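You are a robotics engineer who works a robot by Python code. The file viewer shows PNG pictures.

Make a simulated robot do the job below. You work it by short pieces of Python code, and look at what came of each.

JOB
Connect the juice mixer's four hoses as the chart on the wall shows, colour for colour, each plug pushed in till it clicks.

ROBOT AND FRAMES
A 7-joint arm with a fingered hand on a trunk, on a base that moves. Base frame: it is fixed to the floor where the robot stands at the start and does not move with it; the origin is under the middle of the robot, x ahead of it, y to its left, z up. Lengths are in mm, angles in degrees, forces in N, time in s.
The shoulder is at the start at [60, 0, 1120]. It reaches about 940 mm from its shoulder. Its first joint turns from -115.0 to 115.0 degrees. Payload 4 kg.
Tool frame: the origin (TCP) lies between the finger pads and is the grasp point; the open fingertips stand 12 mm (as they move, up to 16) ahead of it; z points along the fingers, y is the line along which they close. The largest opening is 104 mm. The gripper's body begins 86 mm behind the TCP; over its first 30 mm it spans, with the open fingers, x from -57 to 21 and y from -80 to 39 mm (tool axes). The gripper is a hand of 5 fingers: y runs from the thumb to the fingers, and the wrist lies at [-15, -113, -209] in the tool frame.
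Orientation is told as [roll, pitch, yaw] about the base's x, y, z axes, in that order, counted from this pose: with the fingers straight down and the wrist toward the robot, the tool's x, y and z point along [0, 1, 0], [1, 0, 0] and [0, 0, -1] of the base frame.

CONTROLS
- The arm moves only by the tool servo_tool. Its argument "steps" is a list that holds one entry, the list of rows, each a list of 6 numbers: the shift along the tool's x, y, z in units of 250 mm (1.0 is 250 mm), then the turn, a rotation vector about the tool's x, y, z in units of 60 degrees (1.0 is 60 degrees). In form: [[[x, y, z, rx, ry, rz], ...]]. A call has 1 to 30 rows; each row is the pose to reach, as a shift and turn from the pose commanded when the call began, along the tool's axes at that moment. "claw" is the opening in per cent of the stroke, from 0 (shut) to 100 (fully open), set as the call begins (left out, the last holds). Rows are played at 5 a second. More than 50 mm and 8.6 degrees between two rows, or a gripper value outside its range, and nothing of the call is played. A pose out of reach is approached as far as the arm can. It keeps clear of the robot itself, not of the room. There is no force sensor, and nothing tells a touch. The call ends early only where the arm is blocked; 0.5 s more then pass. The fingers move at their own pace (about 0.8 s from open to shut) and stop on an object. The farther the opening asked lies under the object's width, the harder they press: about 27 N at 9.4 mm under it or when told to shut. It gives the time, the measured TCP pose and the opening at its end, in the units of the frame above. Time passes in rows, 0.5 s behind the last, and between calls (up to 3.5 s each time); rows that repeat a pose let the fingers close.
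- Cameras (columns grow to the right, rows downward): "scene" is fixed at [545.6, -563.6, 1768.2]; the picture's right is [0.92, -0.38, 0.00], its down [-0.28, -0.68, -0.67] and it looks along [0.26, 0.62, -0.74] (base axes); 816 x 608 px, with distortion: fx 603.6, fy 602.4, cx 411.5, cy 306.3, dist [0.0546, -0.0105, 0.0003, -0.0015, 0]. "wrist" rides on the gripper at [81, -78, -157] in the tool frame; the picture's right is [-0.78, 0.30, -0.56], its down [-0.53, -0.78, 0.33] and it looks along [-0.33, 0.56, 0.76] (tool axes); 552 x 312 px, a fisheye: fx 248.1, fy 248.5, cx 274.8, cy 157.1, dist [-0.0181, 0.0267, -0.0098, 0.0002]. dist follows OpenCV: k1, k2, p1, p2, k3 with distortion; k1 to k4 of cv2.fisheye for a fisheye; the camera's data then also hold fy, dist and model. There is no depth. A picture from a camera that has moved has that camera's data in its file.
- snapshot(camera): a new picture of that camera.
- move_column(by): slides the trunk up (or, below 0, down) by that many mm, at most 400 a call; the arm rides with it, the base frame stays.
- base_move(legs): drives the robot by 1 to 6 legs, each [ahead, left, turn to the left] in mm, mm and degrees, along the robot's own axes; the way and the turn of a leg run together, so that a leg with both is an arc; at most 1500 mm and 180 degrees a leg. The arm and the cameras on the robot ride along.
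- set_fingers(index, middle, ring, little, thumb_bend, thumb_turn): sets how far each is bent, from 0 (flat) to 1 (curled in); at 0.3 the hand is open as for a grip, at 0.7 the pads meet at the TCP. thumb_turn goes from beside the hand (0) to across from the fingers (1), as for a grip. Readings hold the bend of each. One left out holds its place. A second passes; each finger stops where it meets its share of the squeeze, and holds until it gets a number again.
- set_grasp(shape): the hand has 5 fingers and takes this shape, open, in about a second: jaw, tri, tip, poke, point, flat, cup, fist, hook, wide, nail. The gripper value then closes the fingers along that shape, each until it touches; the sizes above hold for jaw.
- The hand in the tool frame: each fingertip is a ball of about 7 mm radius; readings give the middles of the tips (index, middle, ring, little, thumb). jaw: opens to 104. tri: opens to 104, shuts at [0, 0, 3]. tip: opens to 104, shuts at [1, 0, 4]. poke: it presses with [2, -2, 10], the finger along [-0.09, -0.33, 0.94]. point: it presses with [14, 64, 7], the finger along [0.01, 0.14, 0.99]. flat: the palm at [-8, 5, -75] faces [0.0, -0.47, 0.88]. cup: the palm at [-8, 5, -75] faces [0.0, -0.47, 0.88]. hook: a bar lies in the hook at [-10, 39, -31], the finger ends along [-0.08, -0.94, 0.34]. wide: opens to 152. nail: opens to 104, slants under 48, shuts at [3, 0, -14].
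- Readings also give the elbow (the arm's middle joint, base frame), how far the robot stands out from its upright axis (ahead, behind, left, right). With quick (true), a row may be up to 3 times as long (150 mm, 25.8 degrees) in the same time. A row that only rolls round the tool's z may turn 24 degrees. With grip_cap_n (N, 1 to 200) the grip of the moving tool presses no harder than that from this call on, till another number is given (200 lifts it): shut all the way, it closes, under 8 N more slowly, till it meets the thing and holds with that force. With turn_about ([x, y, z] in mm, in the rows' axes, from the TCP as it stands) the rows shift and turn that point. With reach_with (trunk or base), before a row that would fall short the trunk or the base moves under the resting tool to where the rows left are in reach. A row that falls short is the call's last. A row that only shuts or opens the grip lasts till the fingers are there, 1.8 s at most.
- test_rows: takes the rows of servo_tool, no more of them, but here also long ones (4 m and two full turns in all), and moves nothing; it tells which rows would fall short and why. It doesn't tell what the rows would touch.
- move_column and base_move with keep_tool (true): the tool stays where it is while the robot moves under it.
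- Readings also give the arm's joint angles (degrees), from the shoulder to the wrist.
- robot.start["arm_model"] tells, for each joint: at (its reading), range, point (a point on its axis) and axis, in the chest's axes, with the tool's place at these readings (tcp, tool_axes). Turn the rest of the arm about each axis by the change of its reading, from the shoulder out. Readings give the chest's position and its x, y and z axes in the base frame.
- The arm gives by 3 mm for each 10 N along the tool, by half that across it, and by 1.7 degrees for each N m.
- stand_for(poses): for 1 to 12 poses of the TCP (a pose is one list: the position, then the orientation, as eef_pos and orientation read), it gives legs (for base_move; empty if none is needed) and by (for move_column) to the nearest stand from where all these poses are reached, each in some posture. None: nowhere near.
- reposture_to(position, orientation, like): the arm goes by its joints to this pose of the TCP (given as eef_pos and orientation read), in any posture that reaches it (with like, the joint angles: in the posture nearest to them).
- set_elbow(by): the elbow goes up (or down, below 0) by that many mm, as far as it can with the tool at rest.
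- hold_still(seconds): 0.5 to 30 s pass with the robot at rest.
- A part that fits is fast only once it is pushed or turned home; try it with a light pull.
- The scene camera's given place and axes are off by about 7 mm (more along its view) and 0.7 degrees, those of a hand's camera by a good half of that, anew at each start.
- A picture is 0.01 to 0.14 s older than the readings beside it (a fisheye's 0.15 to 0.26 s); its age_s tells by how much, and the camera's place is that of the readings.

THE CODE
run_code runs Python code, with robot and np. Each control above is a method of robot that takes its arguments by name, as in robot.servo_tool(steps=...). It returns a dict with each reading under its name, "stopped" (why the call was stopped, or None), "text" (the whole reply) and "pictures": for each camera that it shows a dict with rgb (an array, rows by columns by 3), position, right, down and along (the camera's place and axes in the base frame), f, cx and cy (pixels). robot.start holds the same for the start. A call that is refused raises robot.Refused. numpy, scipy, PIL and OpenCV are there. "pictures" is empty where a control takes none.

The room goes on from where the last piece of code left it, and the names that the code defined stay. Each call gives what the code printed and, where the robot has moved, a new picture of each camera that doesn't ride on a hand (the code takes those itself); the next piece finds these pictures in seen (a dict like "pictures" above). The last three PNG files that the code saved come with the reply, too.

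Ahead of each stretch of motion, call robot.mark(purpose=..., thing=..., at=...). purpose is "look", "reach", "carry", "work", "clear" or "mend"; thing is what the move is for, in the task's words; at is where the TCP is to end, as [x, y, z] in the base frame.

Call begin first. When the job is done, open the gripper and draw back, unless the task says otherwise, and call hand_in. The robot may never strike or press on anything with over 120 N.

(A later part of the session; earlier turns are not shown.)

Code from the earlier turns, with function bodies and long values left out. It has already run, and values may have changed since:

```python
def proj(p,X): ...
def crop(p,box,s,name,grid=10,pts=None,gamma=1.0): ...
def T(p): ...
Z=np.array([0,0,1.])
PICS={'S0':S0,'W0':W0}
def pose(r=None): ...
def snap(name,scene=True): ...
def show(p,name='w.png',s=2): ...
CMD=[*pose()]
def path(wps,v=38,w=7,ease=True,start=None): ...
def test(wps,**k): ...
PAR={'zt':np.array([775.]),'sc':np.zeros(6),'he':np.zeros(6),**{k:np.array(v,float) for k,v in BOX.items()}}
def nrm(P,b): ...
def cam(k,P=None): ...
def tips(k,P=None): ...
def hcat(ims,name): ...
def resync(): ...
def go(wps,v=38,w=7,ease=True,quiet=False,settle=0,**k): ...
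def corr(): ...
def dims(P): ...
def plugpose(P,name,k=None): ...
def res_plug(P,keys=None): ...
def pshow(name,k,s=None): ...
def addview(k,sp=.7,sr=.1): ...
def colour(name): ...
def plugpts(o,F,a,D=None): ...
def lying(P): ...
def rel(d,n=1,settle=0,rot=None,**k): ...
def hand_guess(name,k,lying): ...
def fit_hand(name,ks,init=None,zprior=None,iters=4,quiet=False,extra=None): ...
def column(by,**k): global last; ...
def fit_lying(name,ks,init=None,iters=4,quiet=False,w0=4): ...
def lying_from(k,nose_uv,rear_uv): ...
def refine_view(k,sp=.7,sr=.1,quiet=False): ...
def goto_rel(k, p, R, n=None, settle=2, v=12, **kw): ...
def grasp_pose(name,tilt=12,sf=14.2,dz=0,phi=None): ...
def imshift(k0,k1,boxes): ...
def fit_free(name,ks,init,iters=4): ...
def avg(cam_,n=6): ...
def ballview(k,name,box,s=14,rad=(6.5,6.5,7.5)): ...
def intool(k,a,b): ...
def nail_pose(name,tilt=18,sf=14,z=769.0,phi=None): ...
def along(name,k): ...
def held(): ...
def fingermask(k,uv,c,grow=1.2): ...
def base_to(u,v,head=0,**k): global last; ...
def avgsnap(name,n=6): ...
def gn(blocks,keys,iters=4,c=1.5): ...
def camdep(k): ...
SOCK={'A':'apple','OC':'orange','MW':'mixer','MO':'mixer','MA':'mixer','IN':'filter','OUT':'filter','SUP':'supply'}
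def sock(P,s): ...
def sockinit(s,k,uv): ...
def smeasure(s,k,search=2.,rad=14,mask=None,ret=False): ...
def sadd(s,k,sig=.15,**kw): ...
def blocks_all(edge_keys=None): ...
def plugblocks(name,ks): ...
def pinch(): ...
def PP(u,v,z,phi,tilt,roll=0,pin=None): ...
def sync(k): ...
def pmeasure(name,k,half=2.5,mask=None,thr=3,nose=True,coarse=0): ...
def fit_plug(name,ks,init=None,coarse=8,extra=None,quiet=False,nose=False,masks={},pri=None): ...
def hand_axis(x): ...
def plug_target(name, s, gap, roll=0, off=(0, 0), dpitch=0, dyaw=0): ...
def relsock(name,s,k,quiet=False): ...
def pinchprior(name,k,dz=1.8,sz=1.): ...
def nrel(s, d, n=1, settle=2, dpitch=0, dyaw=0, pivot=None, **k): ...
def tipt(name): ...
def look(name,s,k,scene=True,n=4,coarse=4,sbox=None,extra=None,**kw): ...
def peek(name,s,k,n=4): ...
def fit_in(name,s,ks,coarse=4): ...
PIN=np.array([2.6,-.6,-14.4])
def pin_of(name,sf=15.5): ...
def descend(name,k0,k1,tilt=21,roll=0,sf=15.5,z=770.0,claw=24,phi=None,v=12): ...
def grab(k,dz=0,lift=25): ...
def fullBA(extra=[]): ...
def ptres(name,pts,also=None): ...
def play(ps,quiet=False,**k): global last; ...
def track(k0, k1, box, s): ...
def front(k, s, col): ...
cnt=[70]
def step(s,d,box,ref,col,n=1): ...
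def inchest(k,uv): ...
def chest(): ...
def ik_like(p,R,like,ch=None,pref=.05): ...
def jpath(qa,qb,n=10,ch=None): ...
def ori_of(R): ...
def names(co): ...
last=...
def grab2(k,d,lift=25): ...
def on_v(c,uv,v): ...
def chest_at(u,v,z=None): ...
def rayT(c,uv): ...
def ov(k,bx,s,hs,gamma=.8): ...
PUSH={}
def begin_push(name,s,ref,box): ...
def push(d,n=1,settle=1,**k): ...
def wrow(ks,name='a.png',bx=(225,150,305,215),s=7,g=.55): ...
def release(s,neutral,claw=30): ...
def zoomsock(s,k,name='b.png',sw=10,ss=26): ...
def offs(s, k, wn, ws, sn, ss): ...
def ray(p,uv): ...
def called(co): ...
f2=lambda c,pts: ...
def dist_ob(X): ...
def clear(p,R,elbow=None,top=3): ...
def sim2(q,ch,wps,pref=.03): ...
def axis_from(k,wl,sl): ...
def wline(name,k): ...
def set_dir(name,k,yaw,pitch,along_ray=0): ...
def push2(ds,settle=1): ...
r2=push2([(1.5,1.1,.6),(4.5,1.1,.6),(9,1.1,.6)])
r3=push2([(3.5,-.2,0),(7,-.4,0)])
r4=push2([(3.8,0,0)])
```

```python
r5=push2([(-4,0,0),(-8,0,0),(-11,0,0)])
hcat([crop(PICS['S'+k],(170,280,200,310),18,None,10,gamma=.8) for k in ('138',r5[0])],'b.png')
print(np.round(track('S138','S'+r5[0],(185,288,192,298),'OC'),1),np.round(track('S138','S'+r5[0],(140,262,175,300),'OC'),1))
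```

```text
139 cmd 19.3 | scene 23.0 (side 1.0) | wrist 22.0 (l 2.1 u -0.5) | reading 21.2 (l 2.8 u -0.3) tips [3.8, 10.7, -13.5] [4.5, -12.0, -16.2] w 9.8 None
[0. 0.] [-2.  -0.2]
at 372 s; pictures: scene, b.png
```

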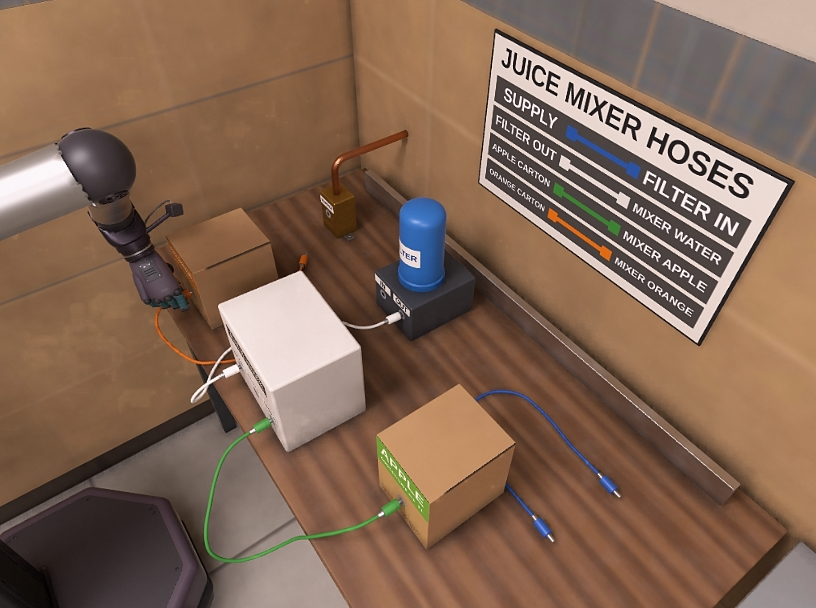

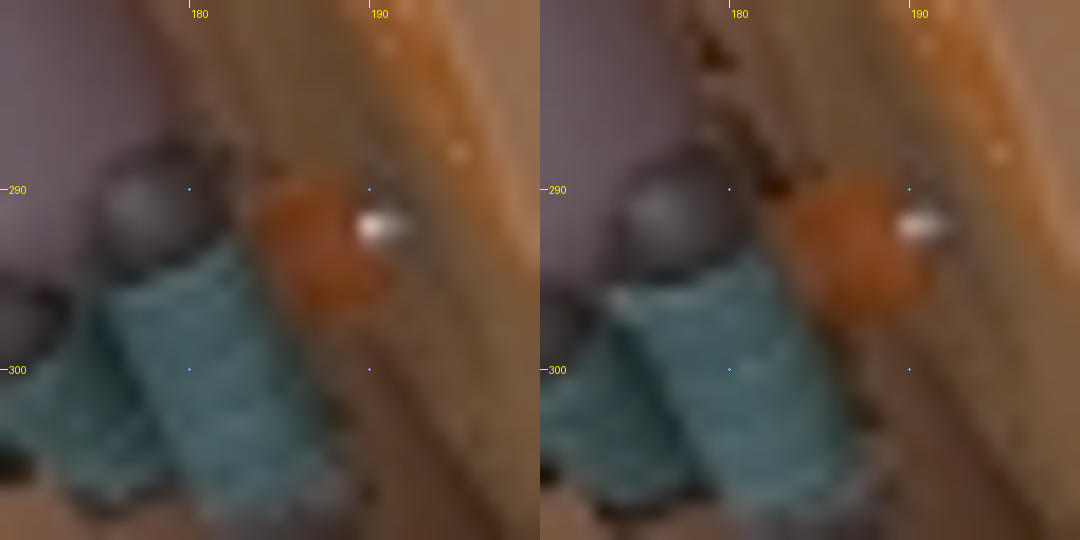

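```python
fit_plug('O2',['S139'],coarse=2); c2=pin_of('O2',15.5); print(c2)
for u_,v_,ph in ((870,235,10),(880,235,5),(880,220,10),(890,230,10)): print(u_,v_,ph,clear(*PP(u_,v_,769,ph,18,0),top=2))
print([ (ph,tl,ro,clear(*PP(c2[0],c2[1],769,ph,tl,ro),top=2)) for ph,tl,ro in ((33,-12,5),(34,-15,4),(33,-10,6))])
robot.mark(purpose='reach',thing='orange hose, second plug',at=[float(t) for t in PP(c2[0],c2[1],770,34,-14,4)[0]])
p,R,ps=release('OC',2.8)
w1=[PP(515,338,905,0,13,10),PP(535,335,975,10,8,6),PP(610,335,990,22,0,4)]
q1=sim2(np.array(last['joint angles']),chest(),w1,.05)
w2=[PP(822,332,900,32,-12,4),PP(c2[0]-1,c2[1],806,34,-14,4)]
sim2(q1,chest_at(245,190),w2+[PP(c2[0],c2[1],770,34,-14,4),PP(880,235,775,10,-14,2),PP(880,235,770,10,18,0)],.05)
test(w1)
ps+=path(w1,v=28,w=5,start=ps[-1]); play(ps,claw=27)
snap('140'); crop(PICS['S140'],(100,180,440,420),4,'b.png',20)
```

```text
O2 [829.41 343.43 771.46  47.94  -0.02] sd [0.89 1.09 0.4  2.22 0.99] rms [0.24] n [25]
[819.02 331.92 771.46]
870 235 10 [(7, 'wrist', 'carton'), (22, 'tube1', 'carton')]
880 235 5 [(25, 'wrist', 'carton'), (39, 'tube1', 'carton')]
880 220 10 [(16, 'wrist', 'carton'), (29, 'index', 'filter')]
890 230 10 [(26, 'wrist', 'carton'), (39, 'index', 'filter')]
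[(33, -12, 5, [(24, 'tube1', 'carton'), (32, 'wrist', 'carton')]), (34, -15, 4, [(28, 'tube1', 'carton'), (36, 'tube2', 'carton')]), (33, -10, 6, [(21, 'tube1', 'carton'), (29, 'wrist', 'carton')])]
0 q [ -7.  64.  37. 104. 101. -64.   9.] err 0.0 elbow [ 435.  209. 1388.] way (11, 'thumb', 'carton') end [(32, 'index', 'carton'), (35, 'thumb', 'carton')]
1 q [ -7.  53.  36. 103. 111. -66. -13.] err 0.0 elbow [ 400.  207. 1445.] way (27, 'index', 'carton') end [(58, 'thumb', 'carton'), (59, 'index', 'carton')]
2 q [ -7.  56.  34.  89. 112. -70. -41.] err 0.0 elbow [ 412.  206. 1428.] way (54, 'thumb', 'carton') end [(62, 'thumb', 'carton'), (74, 'index', 'carton')]
0 q [ -8.  70.  29.  75. 109. -70. -59.] err 0.0 elbow [ 633.  238. 1350.] way (49, 'thumb', 'carton') end [(55, 'thumb', 'carton'), (59, 'thumb2', 'carton')]
1 q [-11.  83.  26.  67. 106. -66. -59.] err 0.0 elbow [ 647.  258. 1277.] way (34, 'tube2', 'carton') end [(34, 'tube2', 'carton'), (36, 'tube1', 'carton')]
2 q [-12.  88.  26.  62. 104. -65. -59.] err 0.0 elbow [ 649.  263. 1244.] way (26, 'tube1', 'carton') end [(26, 'tube1', 'carton'), (34, 'tube2', 'carton')]
3 q [ -4.  96.  29.  40. 111. -77. -63.] err 0.0 elbow [ 653.  217. 1195.] way (6, 'camera', 'pipeV') end [(32, 'camera', 'supply'), (41, 'wrist', 'pipeH')]
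4 q [ -6.  86.  16.  70.  89. -51. -10.] err 0.0 elbow [ 654.  227. 1257.] way (17, 'wrist', 'carton') end [(17, 'wrist', 'carton'), (32, 'tube1', 'carton')]
8 rows: every row is in reach
fingertips at the last pose, as now bent (base frame): [[527.0, 458.0, 988.0], [510.0, 459.0, 1034.0], [496.0, 451.0, 1041.0], [486.0, 444.0, 1046.0], [513.0, 478.0, 991.0]]
t 376.9 TCP(T) [610.56 333.74 975.1 ] ori [-0.2, 3.9, -54.9] w 28.3 stopped None 
 q [5.1, 66.7, 55.0, 87.7, 96.4, -84.7, -37.5] elbow [ 443.6   143.86 1371.1 ] base [ 62.17 170.14] 13.3 chest z 1232.9
 err(T) [ 3.12 -0.66 -0.49] rot [-0.17  0.15 -0.24] tips [2.5, 22.3, -13.4] [1.2, -22.1, -15.1]
at 377 s; pictures: scene, b.png
```

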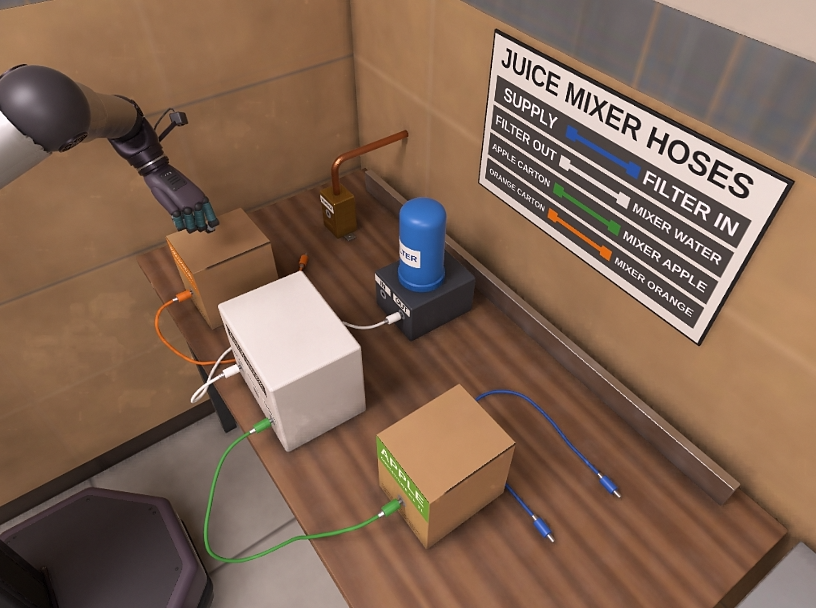

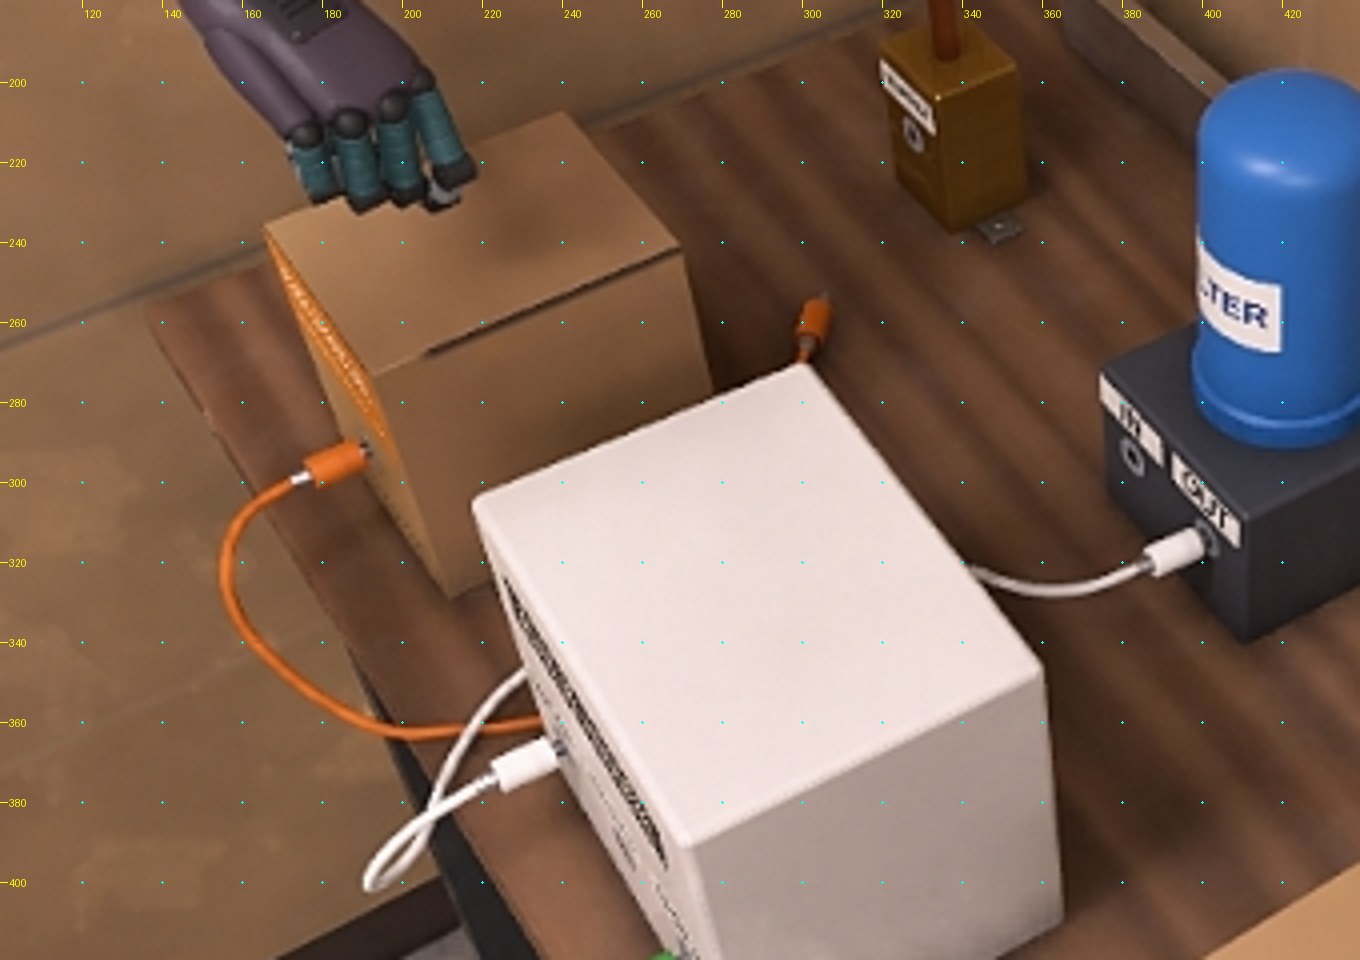

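```python
base_to(245,185,0); resync()
avgsnap('141',2); refine_view('W141'); sync('W141')
fit_plug('O2',['W141','S140'],coarse=4); c2=pin_of('O2',15); print(c2)
w2=[PP(c2[0]+3,c2[1],900,31,-11,4),PP(c2[0],c2[1],806,34,-14,4)]
sim2(np.array(last['joint angles']),chest(),w2+[PP(c2[0],c2[1],770,34,-14,4)],.01); test(w2)
show(PICS['W141'],'w.png',2)
```

```text
t 378.9 TCP(T) [799.48 346.36 973.7 ] ori [-0.2, 3.9, -55.1] w 28.3 stopped None 
 q [5.2, 66.7, 55.0, 87.8, 96.4, -84.6, -37.3] elbow [ 628.16  154.12 1373.7 ] base [252.73 181.04] 13.3 chest z 1233.8
W141 d [-1.24  0.44  0.5  -0.11 -0.01 -0.02] 50 0.13
O2 [832.25 347.87 770.01  48.22   0.47] sd [0.31 0.33 0.43 1.09 0.96] rms [0.43, 0.34] n [30, 26]
[822.25 336.68 770.01]
0 q [ -0.  77.  46.  75.  95. -80. -55.] err 0.0 elbow [ 654.  188. 1312.] way (55, 'thumb', 'carton') end [(59, 'thumb', 'carton'), (62, 'little', 'carton')]
1 q [ -6.  87.  39.  66.  94. -74. -57.] err 0.0 elbow [ 661.  220. 1249.] way (38, 'tube2', 'carton') end [(38, 'tube2', 'carton'), (40, 'tube1', 'carton')]
2 q [ -8.  91.  36.  62.  95. -71. -57.] err 0.0 elbow [ 659.  235. 1225.] way (30, 'tube1', 'carton') end [(30, 'tube1', 'carton'), (38, 'tube2', 'carton')]
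7 rows: every row is in reach
fingertips at the last pose, as now bent (base frame): [[739.0, 501.0, 803.0], [720.0, 515.0, 841.0], [709.0, 507.0, 852.0], [702.0, 500.0, 862.0], [707.0, 531.0, 808.0]]
at 379 s; pictures: scene, w.png
```

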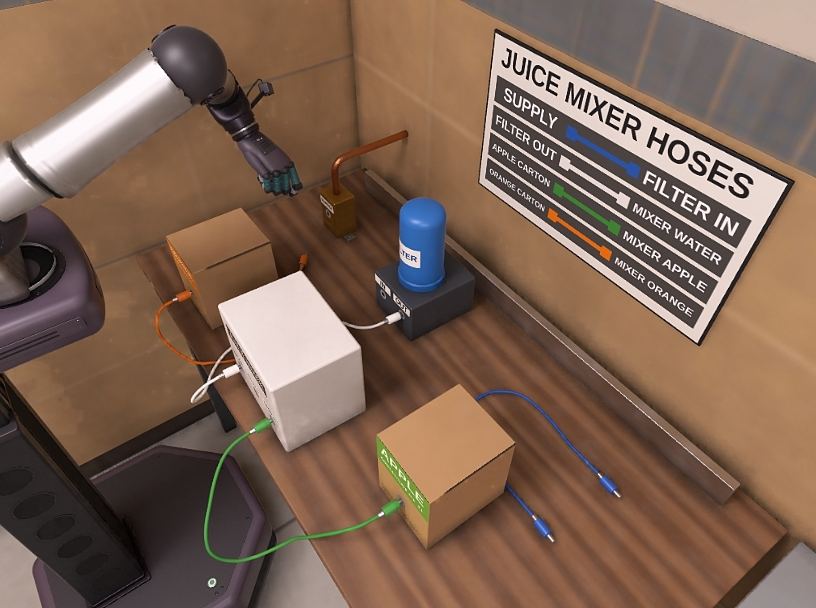

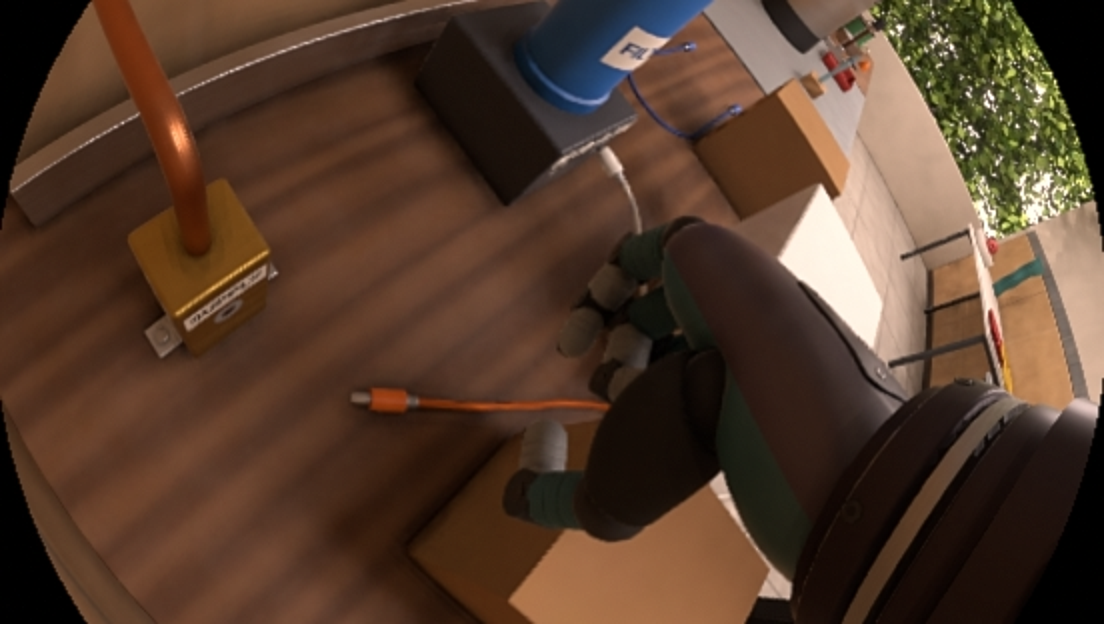

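```python
go(w2,v=26,w=5,settle=2,claw=27)
avgsnap('142',3); refine_view('W142'); fit_plug('O2',['W142']); along('O2','W142')
c=cam('W142'); F,a=plugpose(PAR,'O2','W142'); uv=proj(c,plugpts(c['position'],F,a,dims(PAR))[0])
hcat([crop(c,(212,170,312,245),7,None,10,uv,gamma=.7),crop(PICS['S142'],(210,120,370,290),3,None,20,gamma=.8)],'a.png')
```

```text
t 382.1 TCP(T) [817.85 333.26 791.8 ] ori [-13.8, 4.0, -42.7] w 28.3 stopped None 
 q [-3.0, 89.2, 44.0, 66.7, 88.6, -77.2, -57.0] elbow [ 660.4   204.64 1235.9 ] base [253.05 181.06] 13.3 chest z 1233.8
 err(T) [ 0.76 -0.34 -0.85] rot [ 0.11 -0.17 -0.06] tips [2.5, 22.3, -13.4] [1.2, -22.1, -15.1]
W142 d [ 1.15  0.48 -0.63  0.2  -0.04  0.06] 40 0.18
O2 [833.39 350.26 771.32  48.4    0.46] sd [0.25 0.36 0.39 0.7  0.9 ] rms [0.19] n [30]
tips rel. plug front (along, left, up): index,thumb [[-22.5, -24.7, 31.6], [-12.3, 18.3, 36.6]] z [802.7 807.9]
at 382 s; pictures: scene, a.png
```

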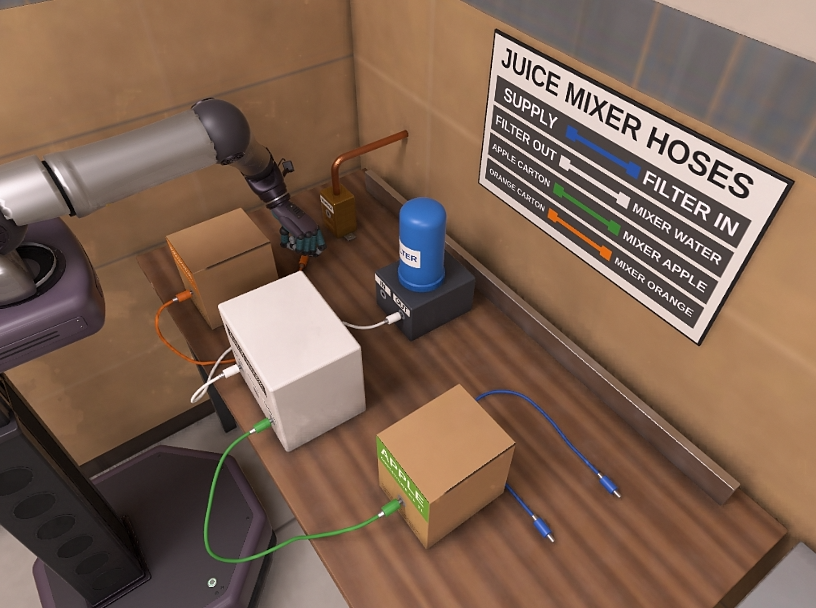

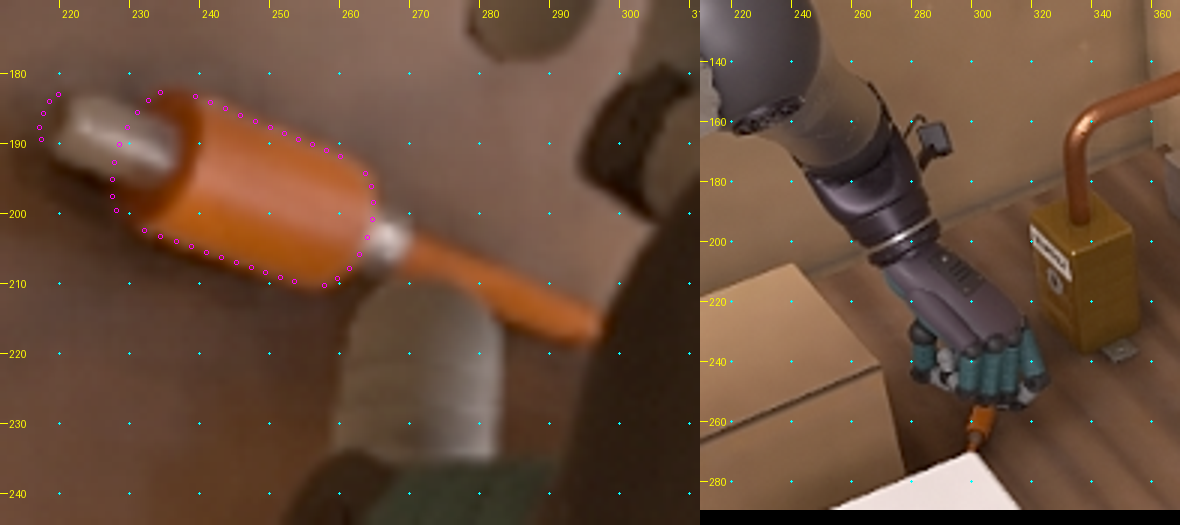

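```python
c2=pin_of('O2',14); print(clear(*PP(c2[0],c2[1],769,35,-14,0.5)))
descend('O2','W142','143',tilt=-14,roll=0.5,sf=14,z=770.5,claw=27,phi=35)
```

```text
[(26, 'tube1', 'carton'), (34, 'tube2', 'carton'), (36, 'wrist', 'carton')]
t 383.5 TCP(T) [819.06 335.75 759.3 ] ori [-14.2, 0.7, -41.6] w 28.3 stopped None 
 q [-6.9, 93.9, 41.6, 61.6, 86.4, -77.0, -55.7] elbow [ 659.86  225.33 1210.8 ] base [253.05 181.06] 13.3 chest z 1233.8
 err(T) [-0.39 -0.2   2.15] rot [0.05 0.28 0.05] tips [2.5, 22.3, -13.4] [1.2, -22.1, -15.1]
W143 d [-0.56 -0.05 -0.3   0.09  0.03 -0.09] 42 0.13
O2 [834.3  351.57 771.36  48.13   0.84] sd [0.25 0.43 0.37 0.67 0.84] rms [0.18] n [30]
tips rel. plug front (along, left, up): index,thumb [[-21.9, -22.1, -0.1], [-12.6, 21.3, 2.4]] z [771.  773.5]
at 384 s; pictures: scene, a.png
```

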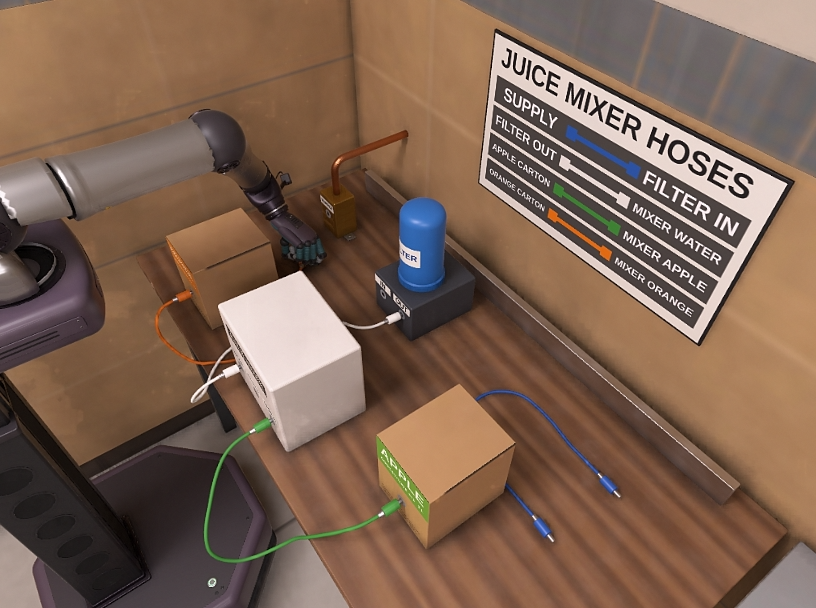

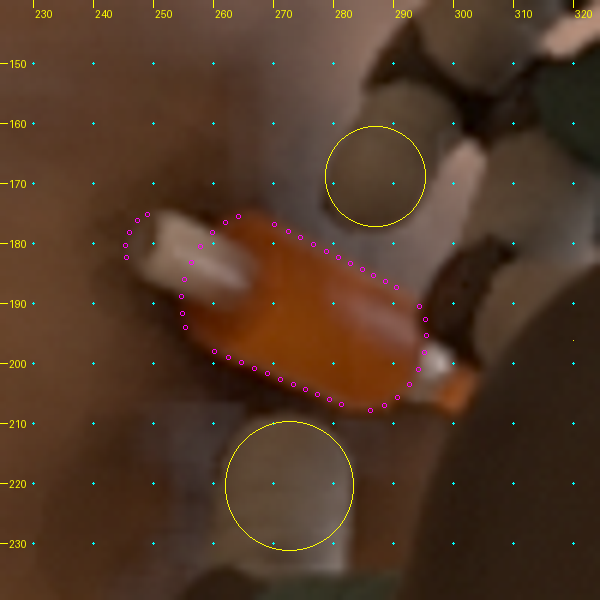

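```python
robot.mark(purpose='carry',thing='orange hose plug (out from behind the carton)',at=[float(t) for t in PP(885,232,770,5,-14)[0]])
rel([1.2,1.4,-3.2],1,settle=1,quiet=True)
ok=grab2('144',[0,0,0],lift=16); print(ok)
zc=T(CMD[0]+CMD[1]@PIN); print(zc)
wps=[PP(838,268,zc[2],20,-14,0.5),PP(872,238,zc[2]-5,9,-14,0.5),PP(885,232,zc[2]-16,6,-14,0.5)]
sim2(np.array(last['joint angles']),chest(),wps+[PP(885,232,770,6,18,0)],.0); test(wps)
```

```text
t 387.6 TCP(T) [817.68 337.31 769.9 ] ori [-14.3, 0.7, -41.8] w 9.4 stopped None 
 q [-6.7, 92.5, 42.0, 62.7, 86.9, -77.7, -55.7] elbow [ 656.52  220.78 1219.5 ] base [253.05 181.06] 13.3 chest z 1233.8
 err(T) [-2.97 -0.04 -0.05] rot [-0.01  0.36 -0.15] tips [3.2, 11.8, -12.9] [3.0, -13.4, -14.8]
width 11.8 9.4
True
[825.29 341.19 783.3 ]
0 q [  0.  93.  42.  59.  91. -80. -53.] err 0.0 elbow [ 662.  184. 1213.] way (22, 'camera', 'supply') end [(22, 'camera', 'supply'), (24, 'camera', 'pipeV')]
1 q [ -0.  98.  43.  44.  96. -83. -57.] err 0.0 elbow [ 659.  187. 1183.] way (15, 'camera', 'supply') end [(30, 'camera', 'supply'), (42, 'wrist', 'pipeH')]
2 q [ -2. 102.  44.  34.  97. -84. -60.] err 0.0 elbow [ 655.  200. 1160.] way (30, 'camera', 'supply') end [(31, 'wrist', 'pipeH'), (31, 'wrist', 'pipeV')]
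3 q [  4.  92.  34.  68.  76. -65. -11.] err 0.0 elbow [ 662.  164. 1223.] way (28, 'wrist', 'carton') end [(28, 'wrist', 'carton'), (40, 'fore1', 'carton')]
6 rows: every row is in reach
fingertips at the last pose, as now bent (base frame): [[813.0, 419.0, 766.0], [806.0, 430.0, 815.0], [791.0, 428.0, 825.0], [781.0, 426.0, 833.0], [801.0, 442.0, 769.0]]
at 388 s; pictures: scene, a.png
```

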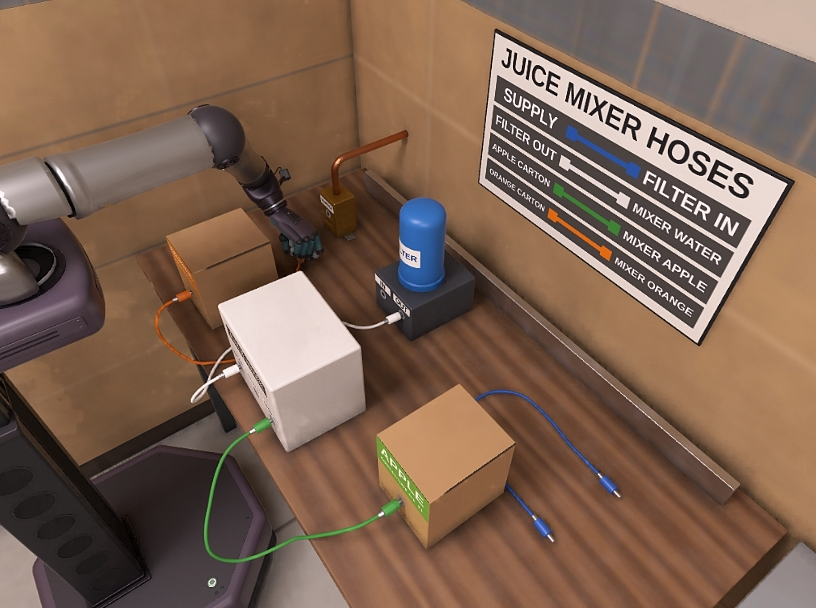

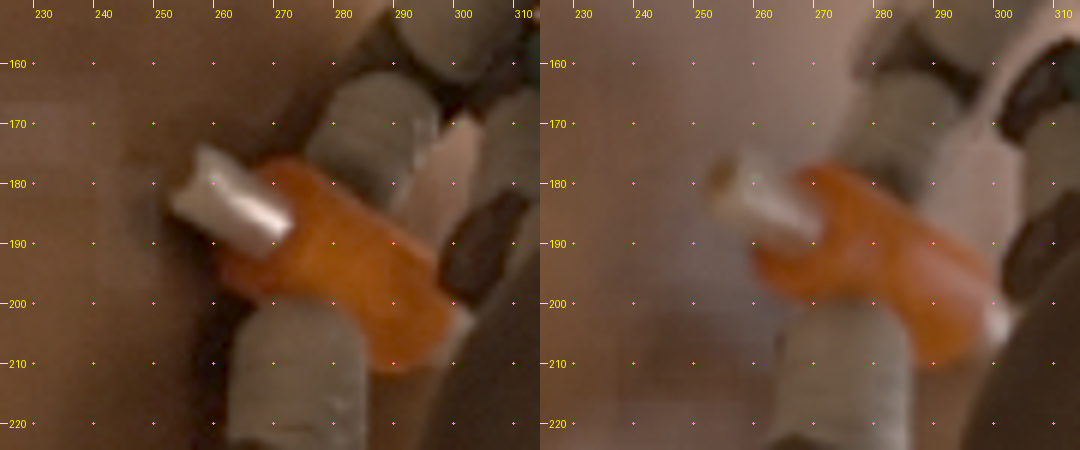

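```python
wps=[PP(826,262,zc[2],22,-14,0.5),PP(862,232,zc[2]-3,10,-14,0.5),PP(886,226,zc[2]-12,6,-14,0.5)]
sim2(np.array(last['joint angles']),chest(),wps,.0)
go(wps,v=20,w=4,settle=2)
avgsnap('145',3); refine_view('W145'); print(np.round([T(t) for t in tips('W145')[[0,4]]],1)); show(PICS['W145'],'w.png',2)
```

```text
0 q [  2.  92.  41.  64.  90. -78. -51.] err 0.0 elbow [ 662.  175. 1221.] way (29, 'tube1', 'carton') end [(32, 'camera', 'supply'), (40, 'camera', 'pipeV')]
1 q [  2.  96.  42.  49.  95. -82. -55.] err 0.0 elbow [ 660.  175. 1194.] way (20, 'camera', 'supply') end [(34, 'camera', 'supply'), (44, 'index', 'filter')]
2 q [ -2. 101.  44.  35.  97. -84. -60.] err 0.0 elbow [ 656.  195. 1165.] way (34, 'wrist', 'pipeH') end [(34, 'wrist', 'pipeH'), (34, 'wrist', 'pipeV')]
t 390.8 TCP(T) [876.44 224.6  760.1 ] ori [-14.1, 0.3, -70.5] w 9.4 stopped None 
 q [-1.0, 100.2, 43.2, 37.4, 97.2, -84.4, -59.3] elbow [ 655.55  189.86 1173.6 ] base [253.05 181.06] 13.3 chest z 1233.8
 err(T) [-3.63 -0.29  2.15] rot [-0.21  0.08  0.15] tips [4.8, 11.4, -12.7] [3.3, -15.4, -14.8]
W145 d [-1.25  0.4  -1.11 -0.12  0.77 -0.03] 92 0.22
[[884.9 215.4 770.2]
 [881.1 241.9 772.8]]
at 391 s; pictures: scene, w.png
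```

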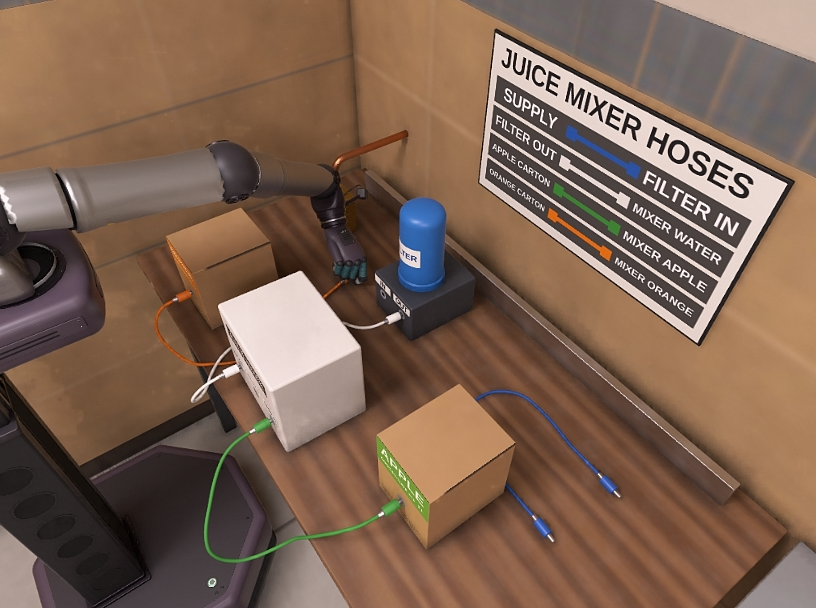

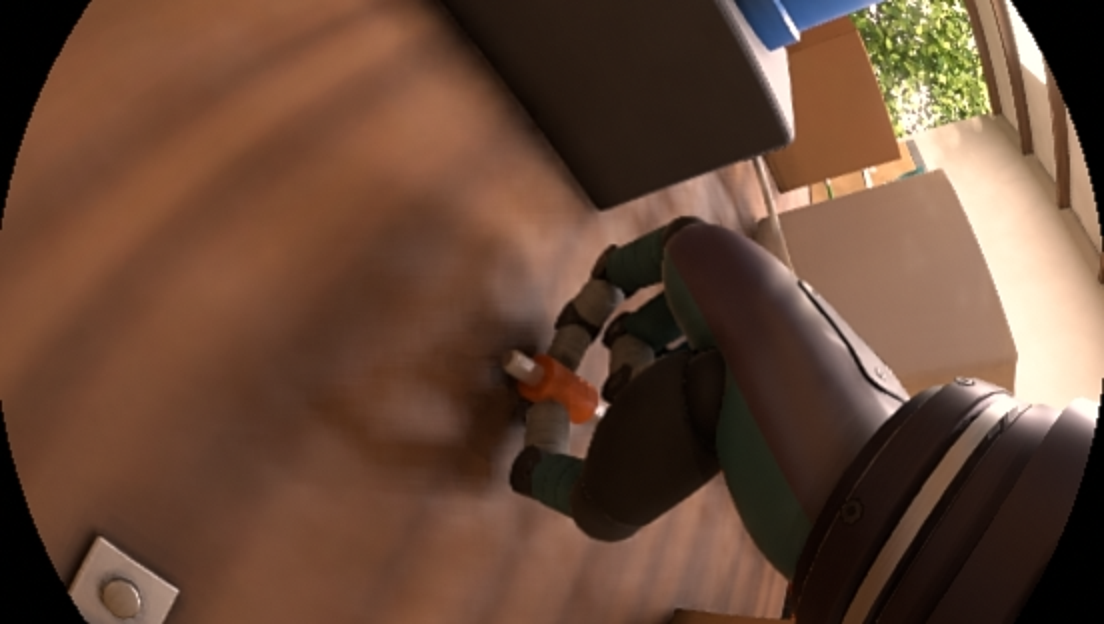

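```python
robot.mark(purpose='reach',thing='orange hose plug (level grip)',at=[float(t) for t in PP(884,228,770,6,18)[0]])
p,R=CMD; z0=T(p+R@PIN)[2]
ps=[(p,R),(p,R)]+[PP(886,226,z0+dz,6,tl,0.3) for tl,dz in ((-11,2),(-6,4),(0,5),(6,5),(12,5),(16,5),(18,5),(18,5),(18,5))]
play(ps,claw=25)
avgsnap('146',3); refine_view('W146')
crop(PICS['W146'],(222,140,332,240),8,'a.png',10,gamma=.7)
```

```text
t 393.8 TCP(T) [885.66 224.47 763.1 ] ori [17.7, 0.2, -70.5] w 25.5 stopped None 
 q [5.3, 90.4, 34.9, 69.9, 75.0, -65.0, -11.5] elbow [ 657.8   154.28 1230.3 ] base [253.05 181.06] 13.3 chest z 1232.1
 err(T) [-2.36 -1.22  1.3 ] rot [-0.13  0.29  0.15] tips [1.3, 19.9, -12.9] [2.3, -21.0, -15.3]
W146 d [ 1.07  2.31  0.16 -0.03  0.02 -0.15] 48 0.29
at 394 s; pictures: scene, a.png
```

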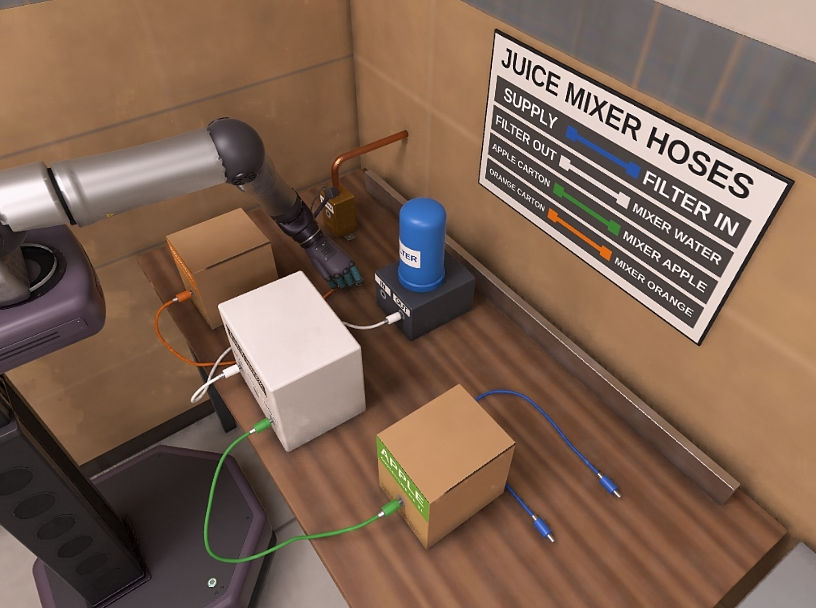

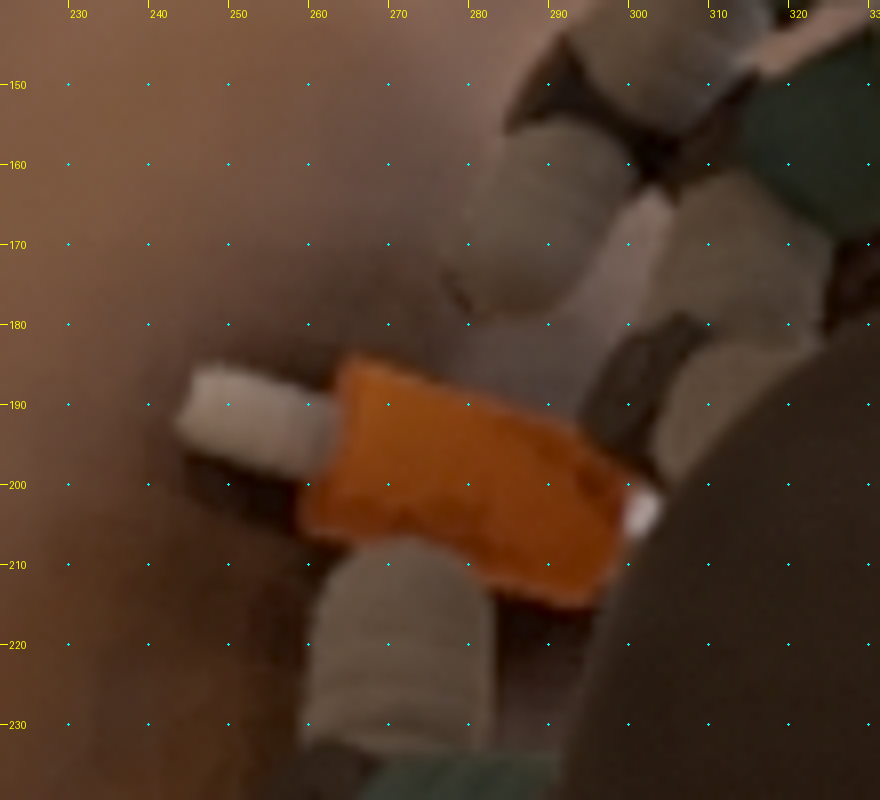

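```python
ini=lying_from('W146',(244.5,189.5),(297,205.5)); fit_plug('O2',['W146'],init=ini,coarse=4); along('O2','W146')
descend('O2','W146','147',tilt=18,roll=-0.5,sf=15.5,z=769.5,claw=25,phi=float(np.clip(PAR['O2'][3],0,9)),v=6)
```

```text
O2 [895.27 232.42 771.61  11.94   0.06] sd [0.18 0.28 0.39 0.85 0.98] rms [0.37] n [23]
tips rel. plug front (along, left, up): index,thumb [[-13.8, -23.0, 3.7], [-9.3, 17.7, 6.4]] z [775.3 778. ]
t 395.5 TCP(T) [881.06 227.61 755.2 ] ori [17.9, -0.4, -67.7] w 25.5 stopped None 
 q [5.0, 90.6, 33.7, 71.5, 72.5, -63.8, -10.3] elbow [ 660.22  154.94 1228.6 ] base [253.05 181.06] 13.3 chest z 1232.0
 err(T) [-1.1  -1.19  0.19] rot [ 0.08  0.11 -0.05] tips [1.3, 19.9, -12.9] [2.3, -21.0, -15.3]
W147 d [ 0.01  0.95  0.   -0.01 -0.01 -0.  ] 23 0.07
O2 [894.32 232.79 771.45  14.05  -0.2 ] sd [0.19 0.26 0.38 0.81 0.97] rms [0.26] n [28]
tips rel. plug front (along, left, up): index,thumb [[-18.4, -20.3, -3.6], [-14.5, 20.4, -1.2]] z [768.  770.3]
at 396 s; pictures: scene, a.png
```

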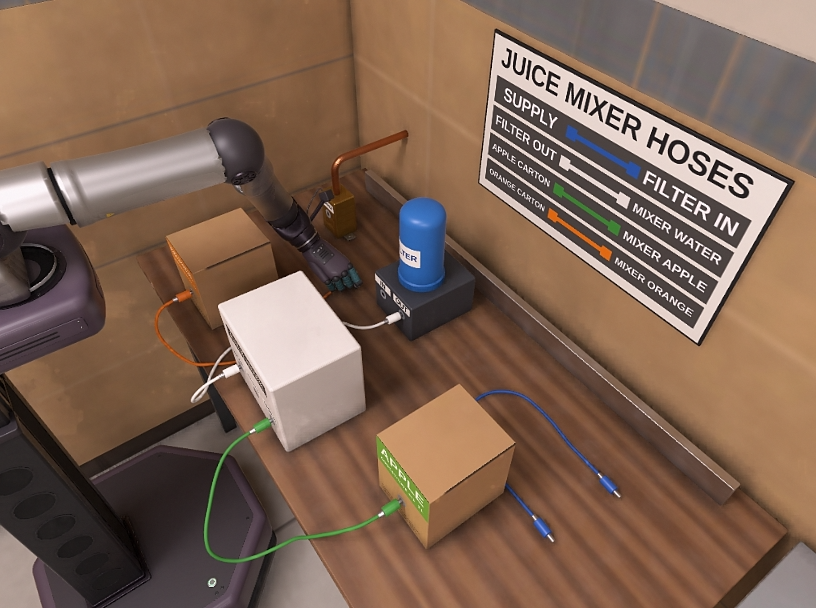

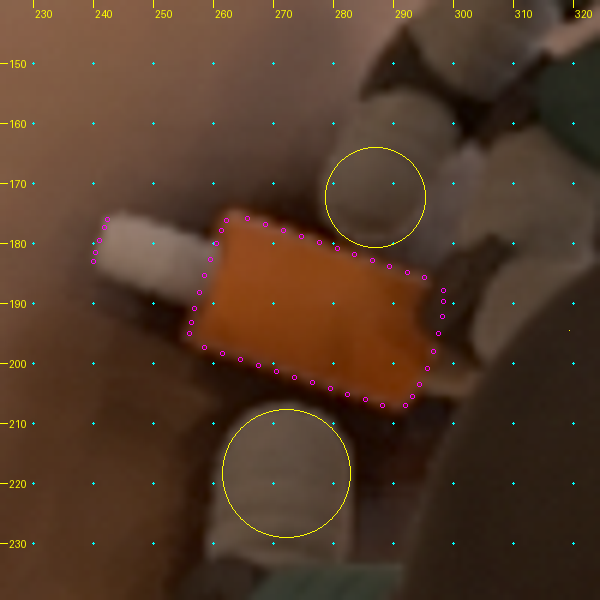

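```python
PAR['hO2']=np.array([18.0,-1.2,-9,-2,17.])
robot.mark(purpose='carry',thing='orange hose plug to MIXER ORANGE',at=[float(t) for t in plug_target('hO2','MO',15,8)[0]])
ok=grab2('148',[0.8,0.2,0],lift=25); print(ok)
if ok:
    wps=[PP(870,222,870,4,24),PP(810,210,960,0,36),PP(740,205,1005,0,45)]
    sim2(np.array(last['joint angles']),chest(),wps,.0); test(wps)
```

```text
t 399.2 TCP(T) [880.5  227.85 781.  ] ori [18.1, -0.4, -67.7] w 9.2 stopped None 
 q [5.9, 87.1, 34.5, 74.8, 73.6, -64.9, -10.7] elbow [ 658.22  149.15 1250.3 ] base [253.05 181.06] 13.3 chest z 1232.0
 err(T) [-2.46 -1.16  0.99] rot [ 0.11 -0.08 -0.05] tips [3.2, 10.7, -14.0] [3.0, -14.2, -14.4]
width 11.2 9.2
True
0 q [  9.  77.  37.  86.  74. -69.  -2.] err 0.0 elbow [ 649.  135. 1308.] way (32, 'tube1', 'carton') end [(42, 'heel', 'carton'), (46, 'tube2', 'carton')]
1 q [ 12.  64.  39. 108.  70. -75.  20.] err 0.0 elbow [ 619.  121. 1387.] way (33, 'heel', 'carton') end [(38, 'little2', 'mixer'), (43, 'little', 'mixer')]
2 q [ 12.  57.  41. 125.  66. -83.  38.] err 0.0 elbow [ 599.  125. 1422.] way (37, 'little', 'mixer') end [(44, 'little', 'mixer'), (55, 'little2', 'mixer')]
9 rows: every row is in reach
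fingertips at the last pose, as now bent (base frame): [[675.0, 358.0, 1005.0], [634.0, 362.0, 1028.0], [617.0, 360.0, 1021.0], [605.0, 358.0, 1016.0], [669.0, 382.0, 1005.0]]
at 399 s; pictures: scene, a.png
```

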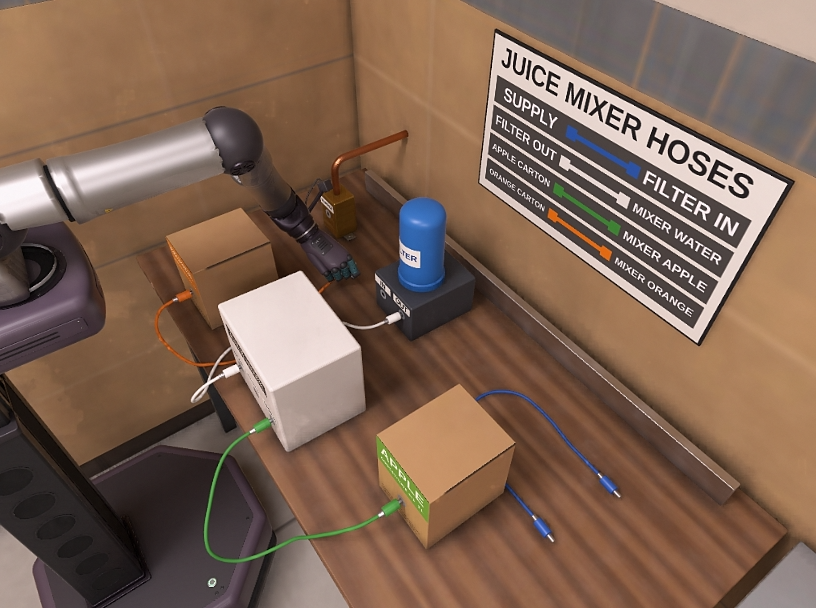

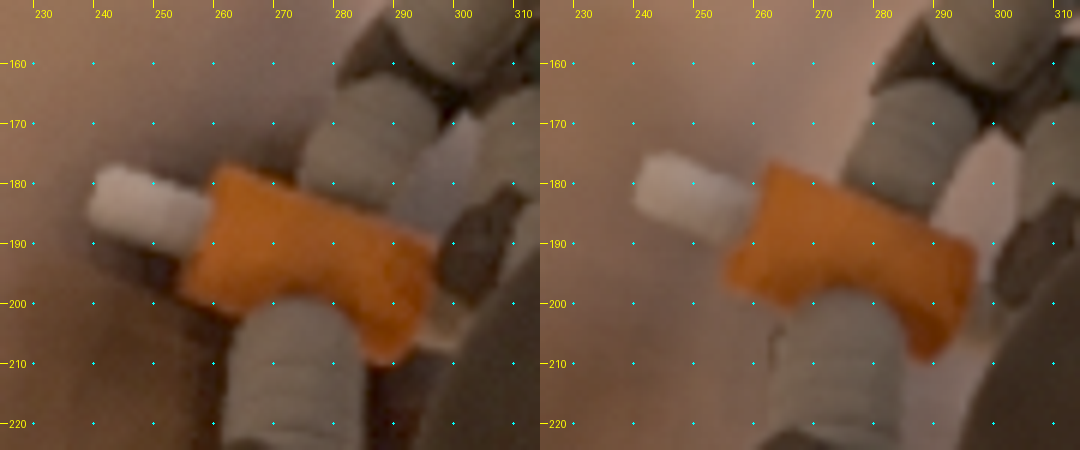

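```python
go(wps,v=28,w=5)
snap('149')
base_to(60,178,0); resync()
avgsnap('150',4); refine_view('W150')
fit_plug('hO2',['W150'],extra=pinchprior('hO2','W150'),coarse=3)
hcat([crop(PICS['S149'],(120,200,330,440),4,None,20),crop(PICS['S150'],(100,200,310,440),4,None,20)],'b.png')
m=proj(cam('S150'),plugpose(PAR,'hO2','S150')[0]); print(m)
hcat([ov('W150',(232,160,307,220),8,[(PAR['hO2'],(0,255,0))],.9),crop(PICS['S150'],(m[0]-14,m[1]-12,m[0]+12,m[1]+14),22,None,5,gamma=.8)],'a.png')
show(PICS['W150'],'w.png',2)
```

```text
t 402.4 TCP(T) [747.52 202.78 992.5 ] ori [45.0, -0.2, -76.4] w 9.2 stopped None 
 q [12.2, 57.2, 40.6, 125.1, 65.5, -83.1, 37.9] elbow [ 601.75  121.23 1423.6 ] base [253.05 181.06] 13.3 chest z 1232.6
 err(T) [-0.82 -1.62 -0.48] rot [-0.2  -0.    0.25] tips [3.2, 10.7, -14.0] [3.0, -14.2, -14.4]
t 404.2 TCP(T) [560.24 201.38 991.3 ] ori [44.7, -0.2, -76.4] w 9.2 stopped None 
 q [12.2, 57.3, 40.6, 124.9, 65.5, -83.0, 37.7] elbow [ 410.3   119.59 1422.2 ] base [ 63.57 184.3 ] 13.5 chest z 1231.0
W150 d [-3.92 -0.44  1.08  0.04 -0.27  0.08] 134 0.1
hO2 [ 18.07  -2.05 -10.94   0.17  16.05] sd [0.37 0.49 0.88 1.83 3.38] rms [0.16] n [21]
[192.96 259.48]
at 404 s; pictures: scene, b.png, a.png, w.png
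```

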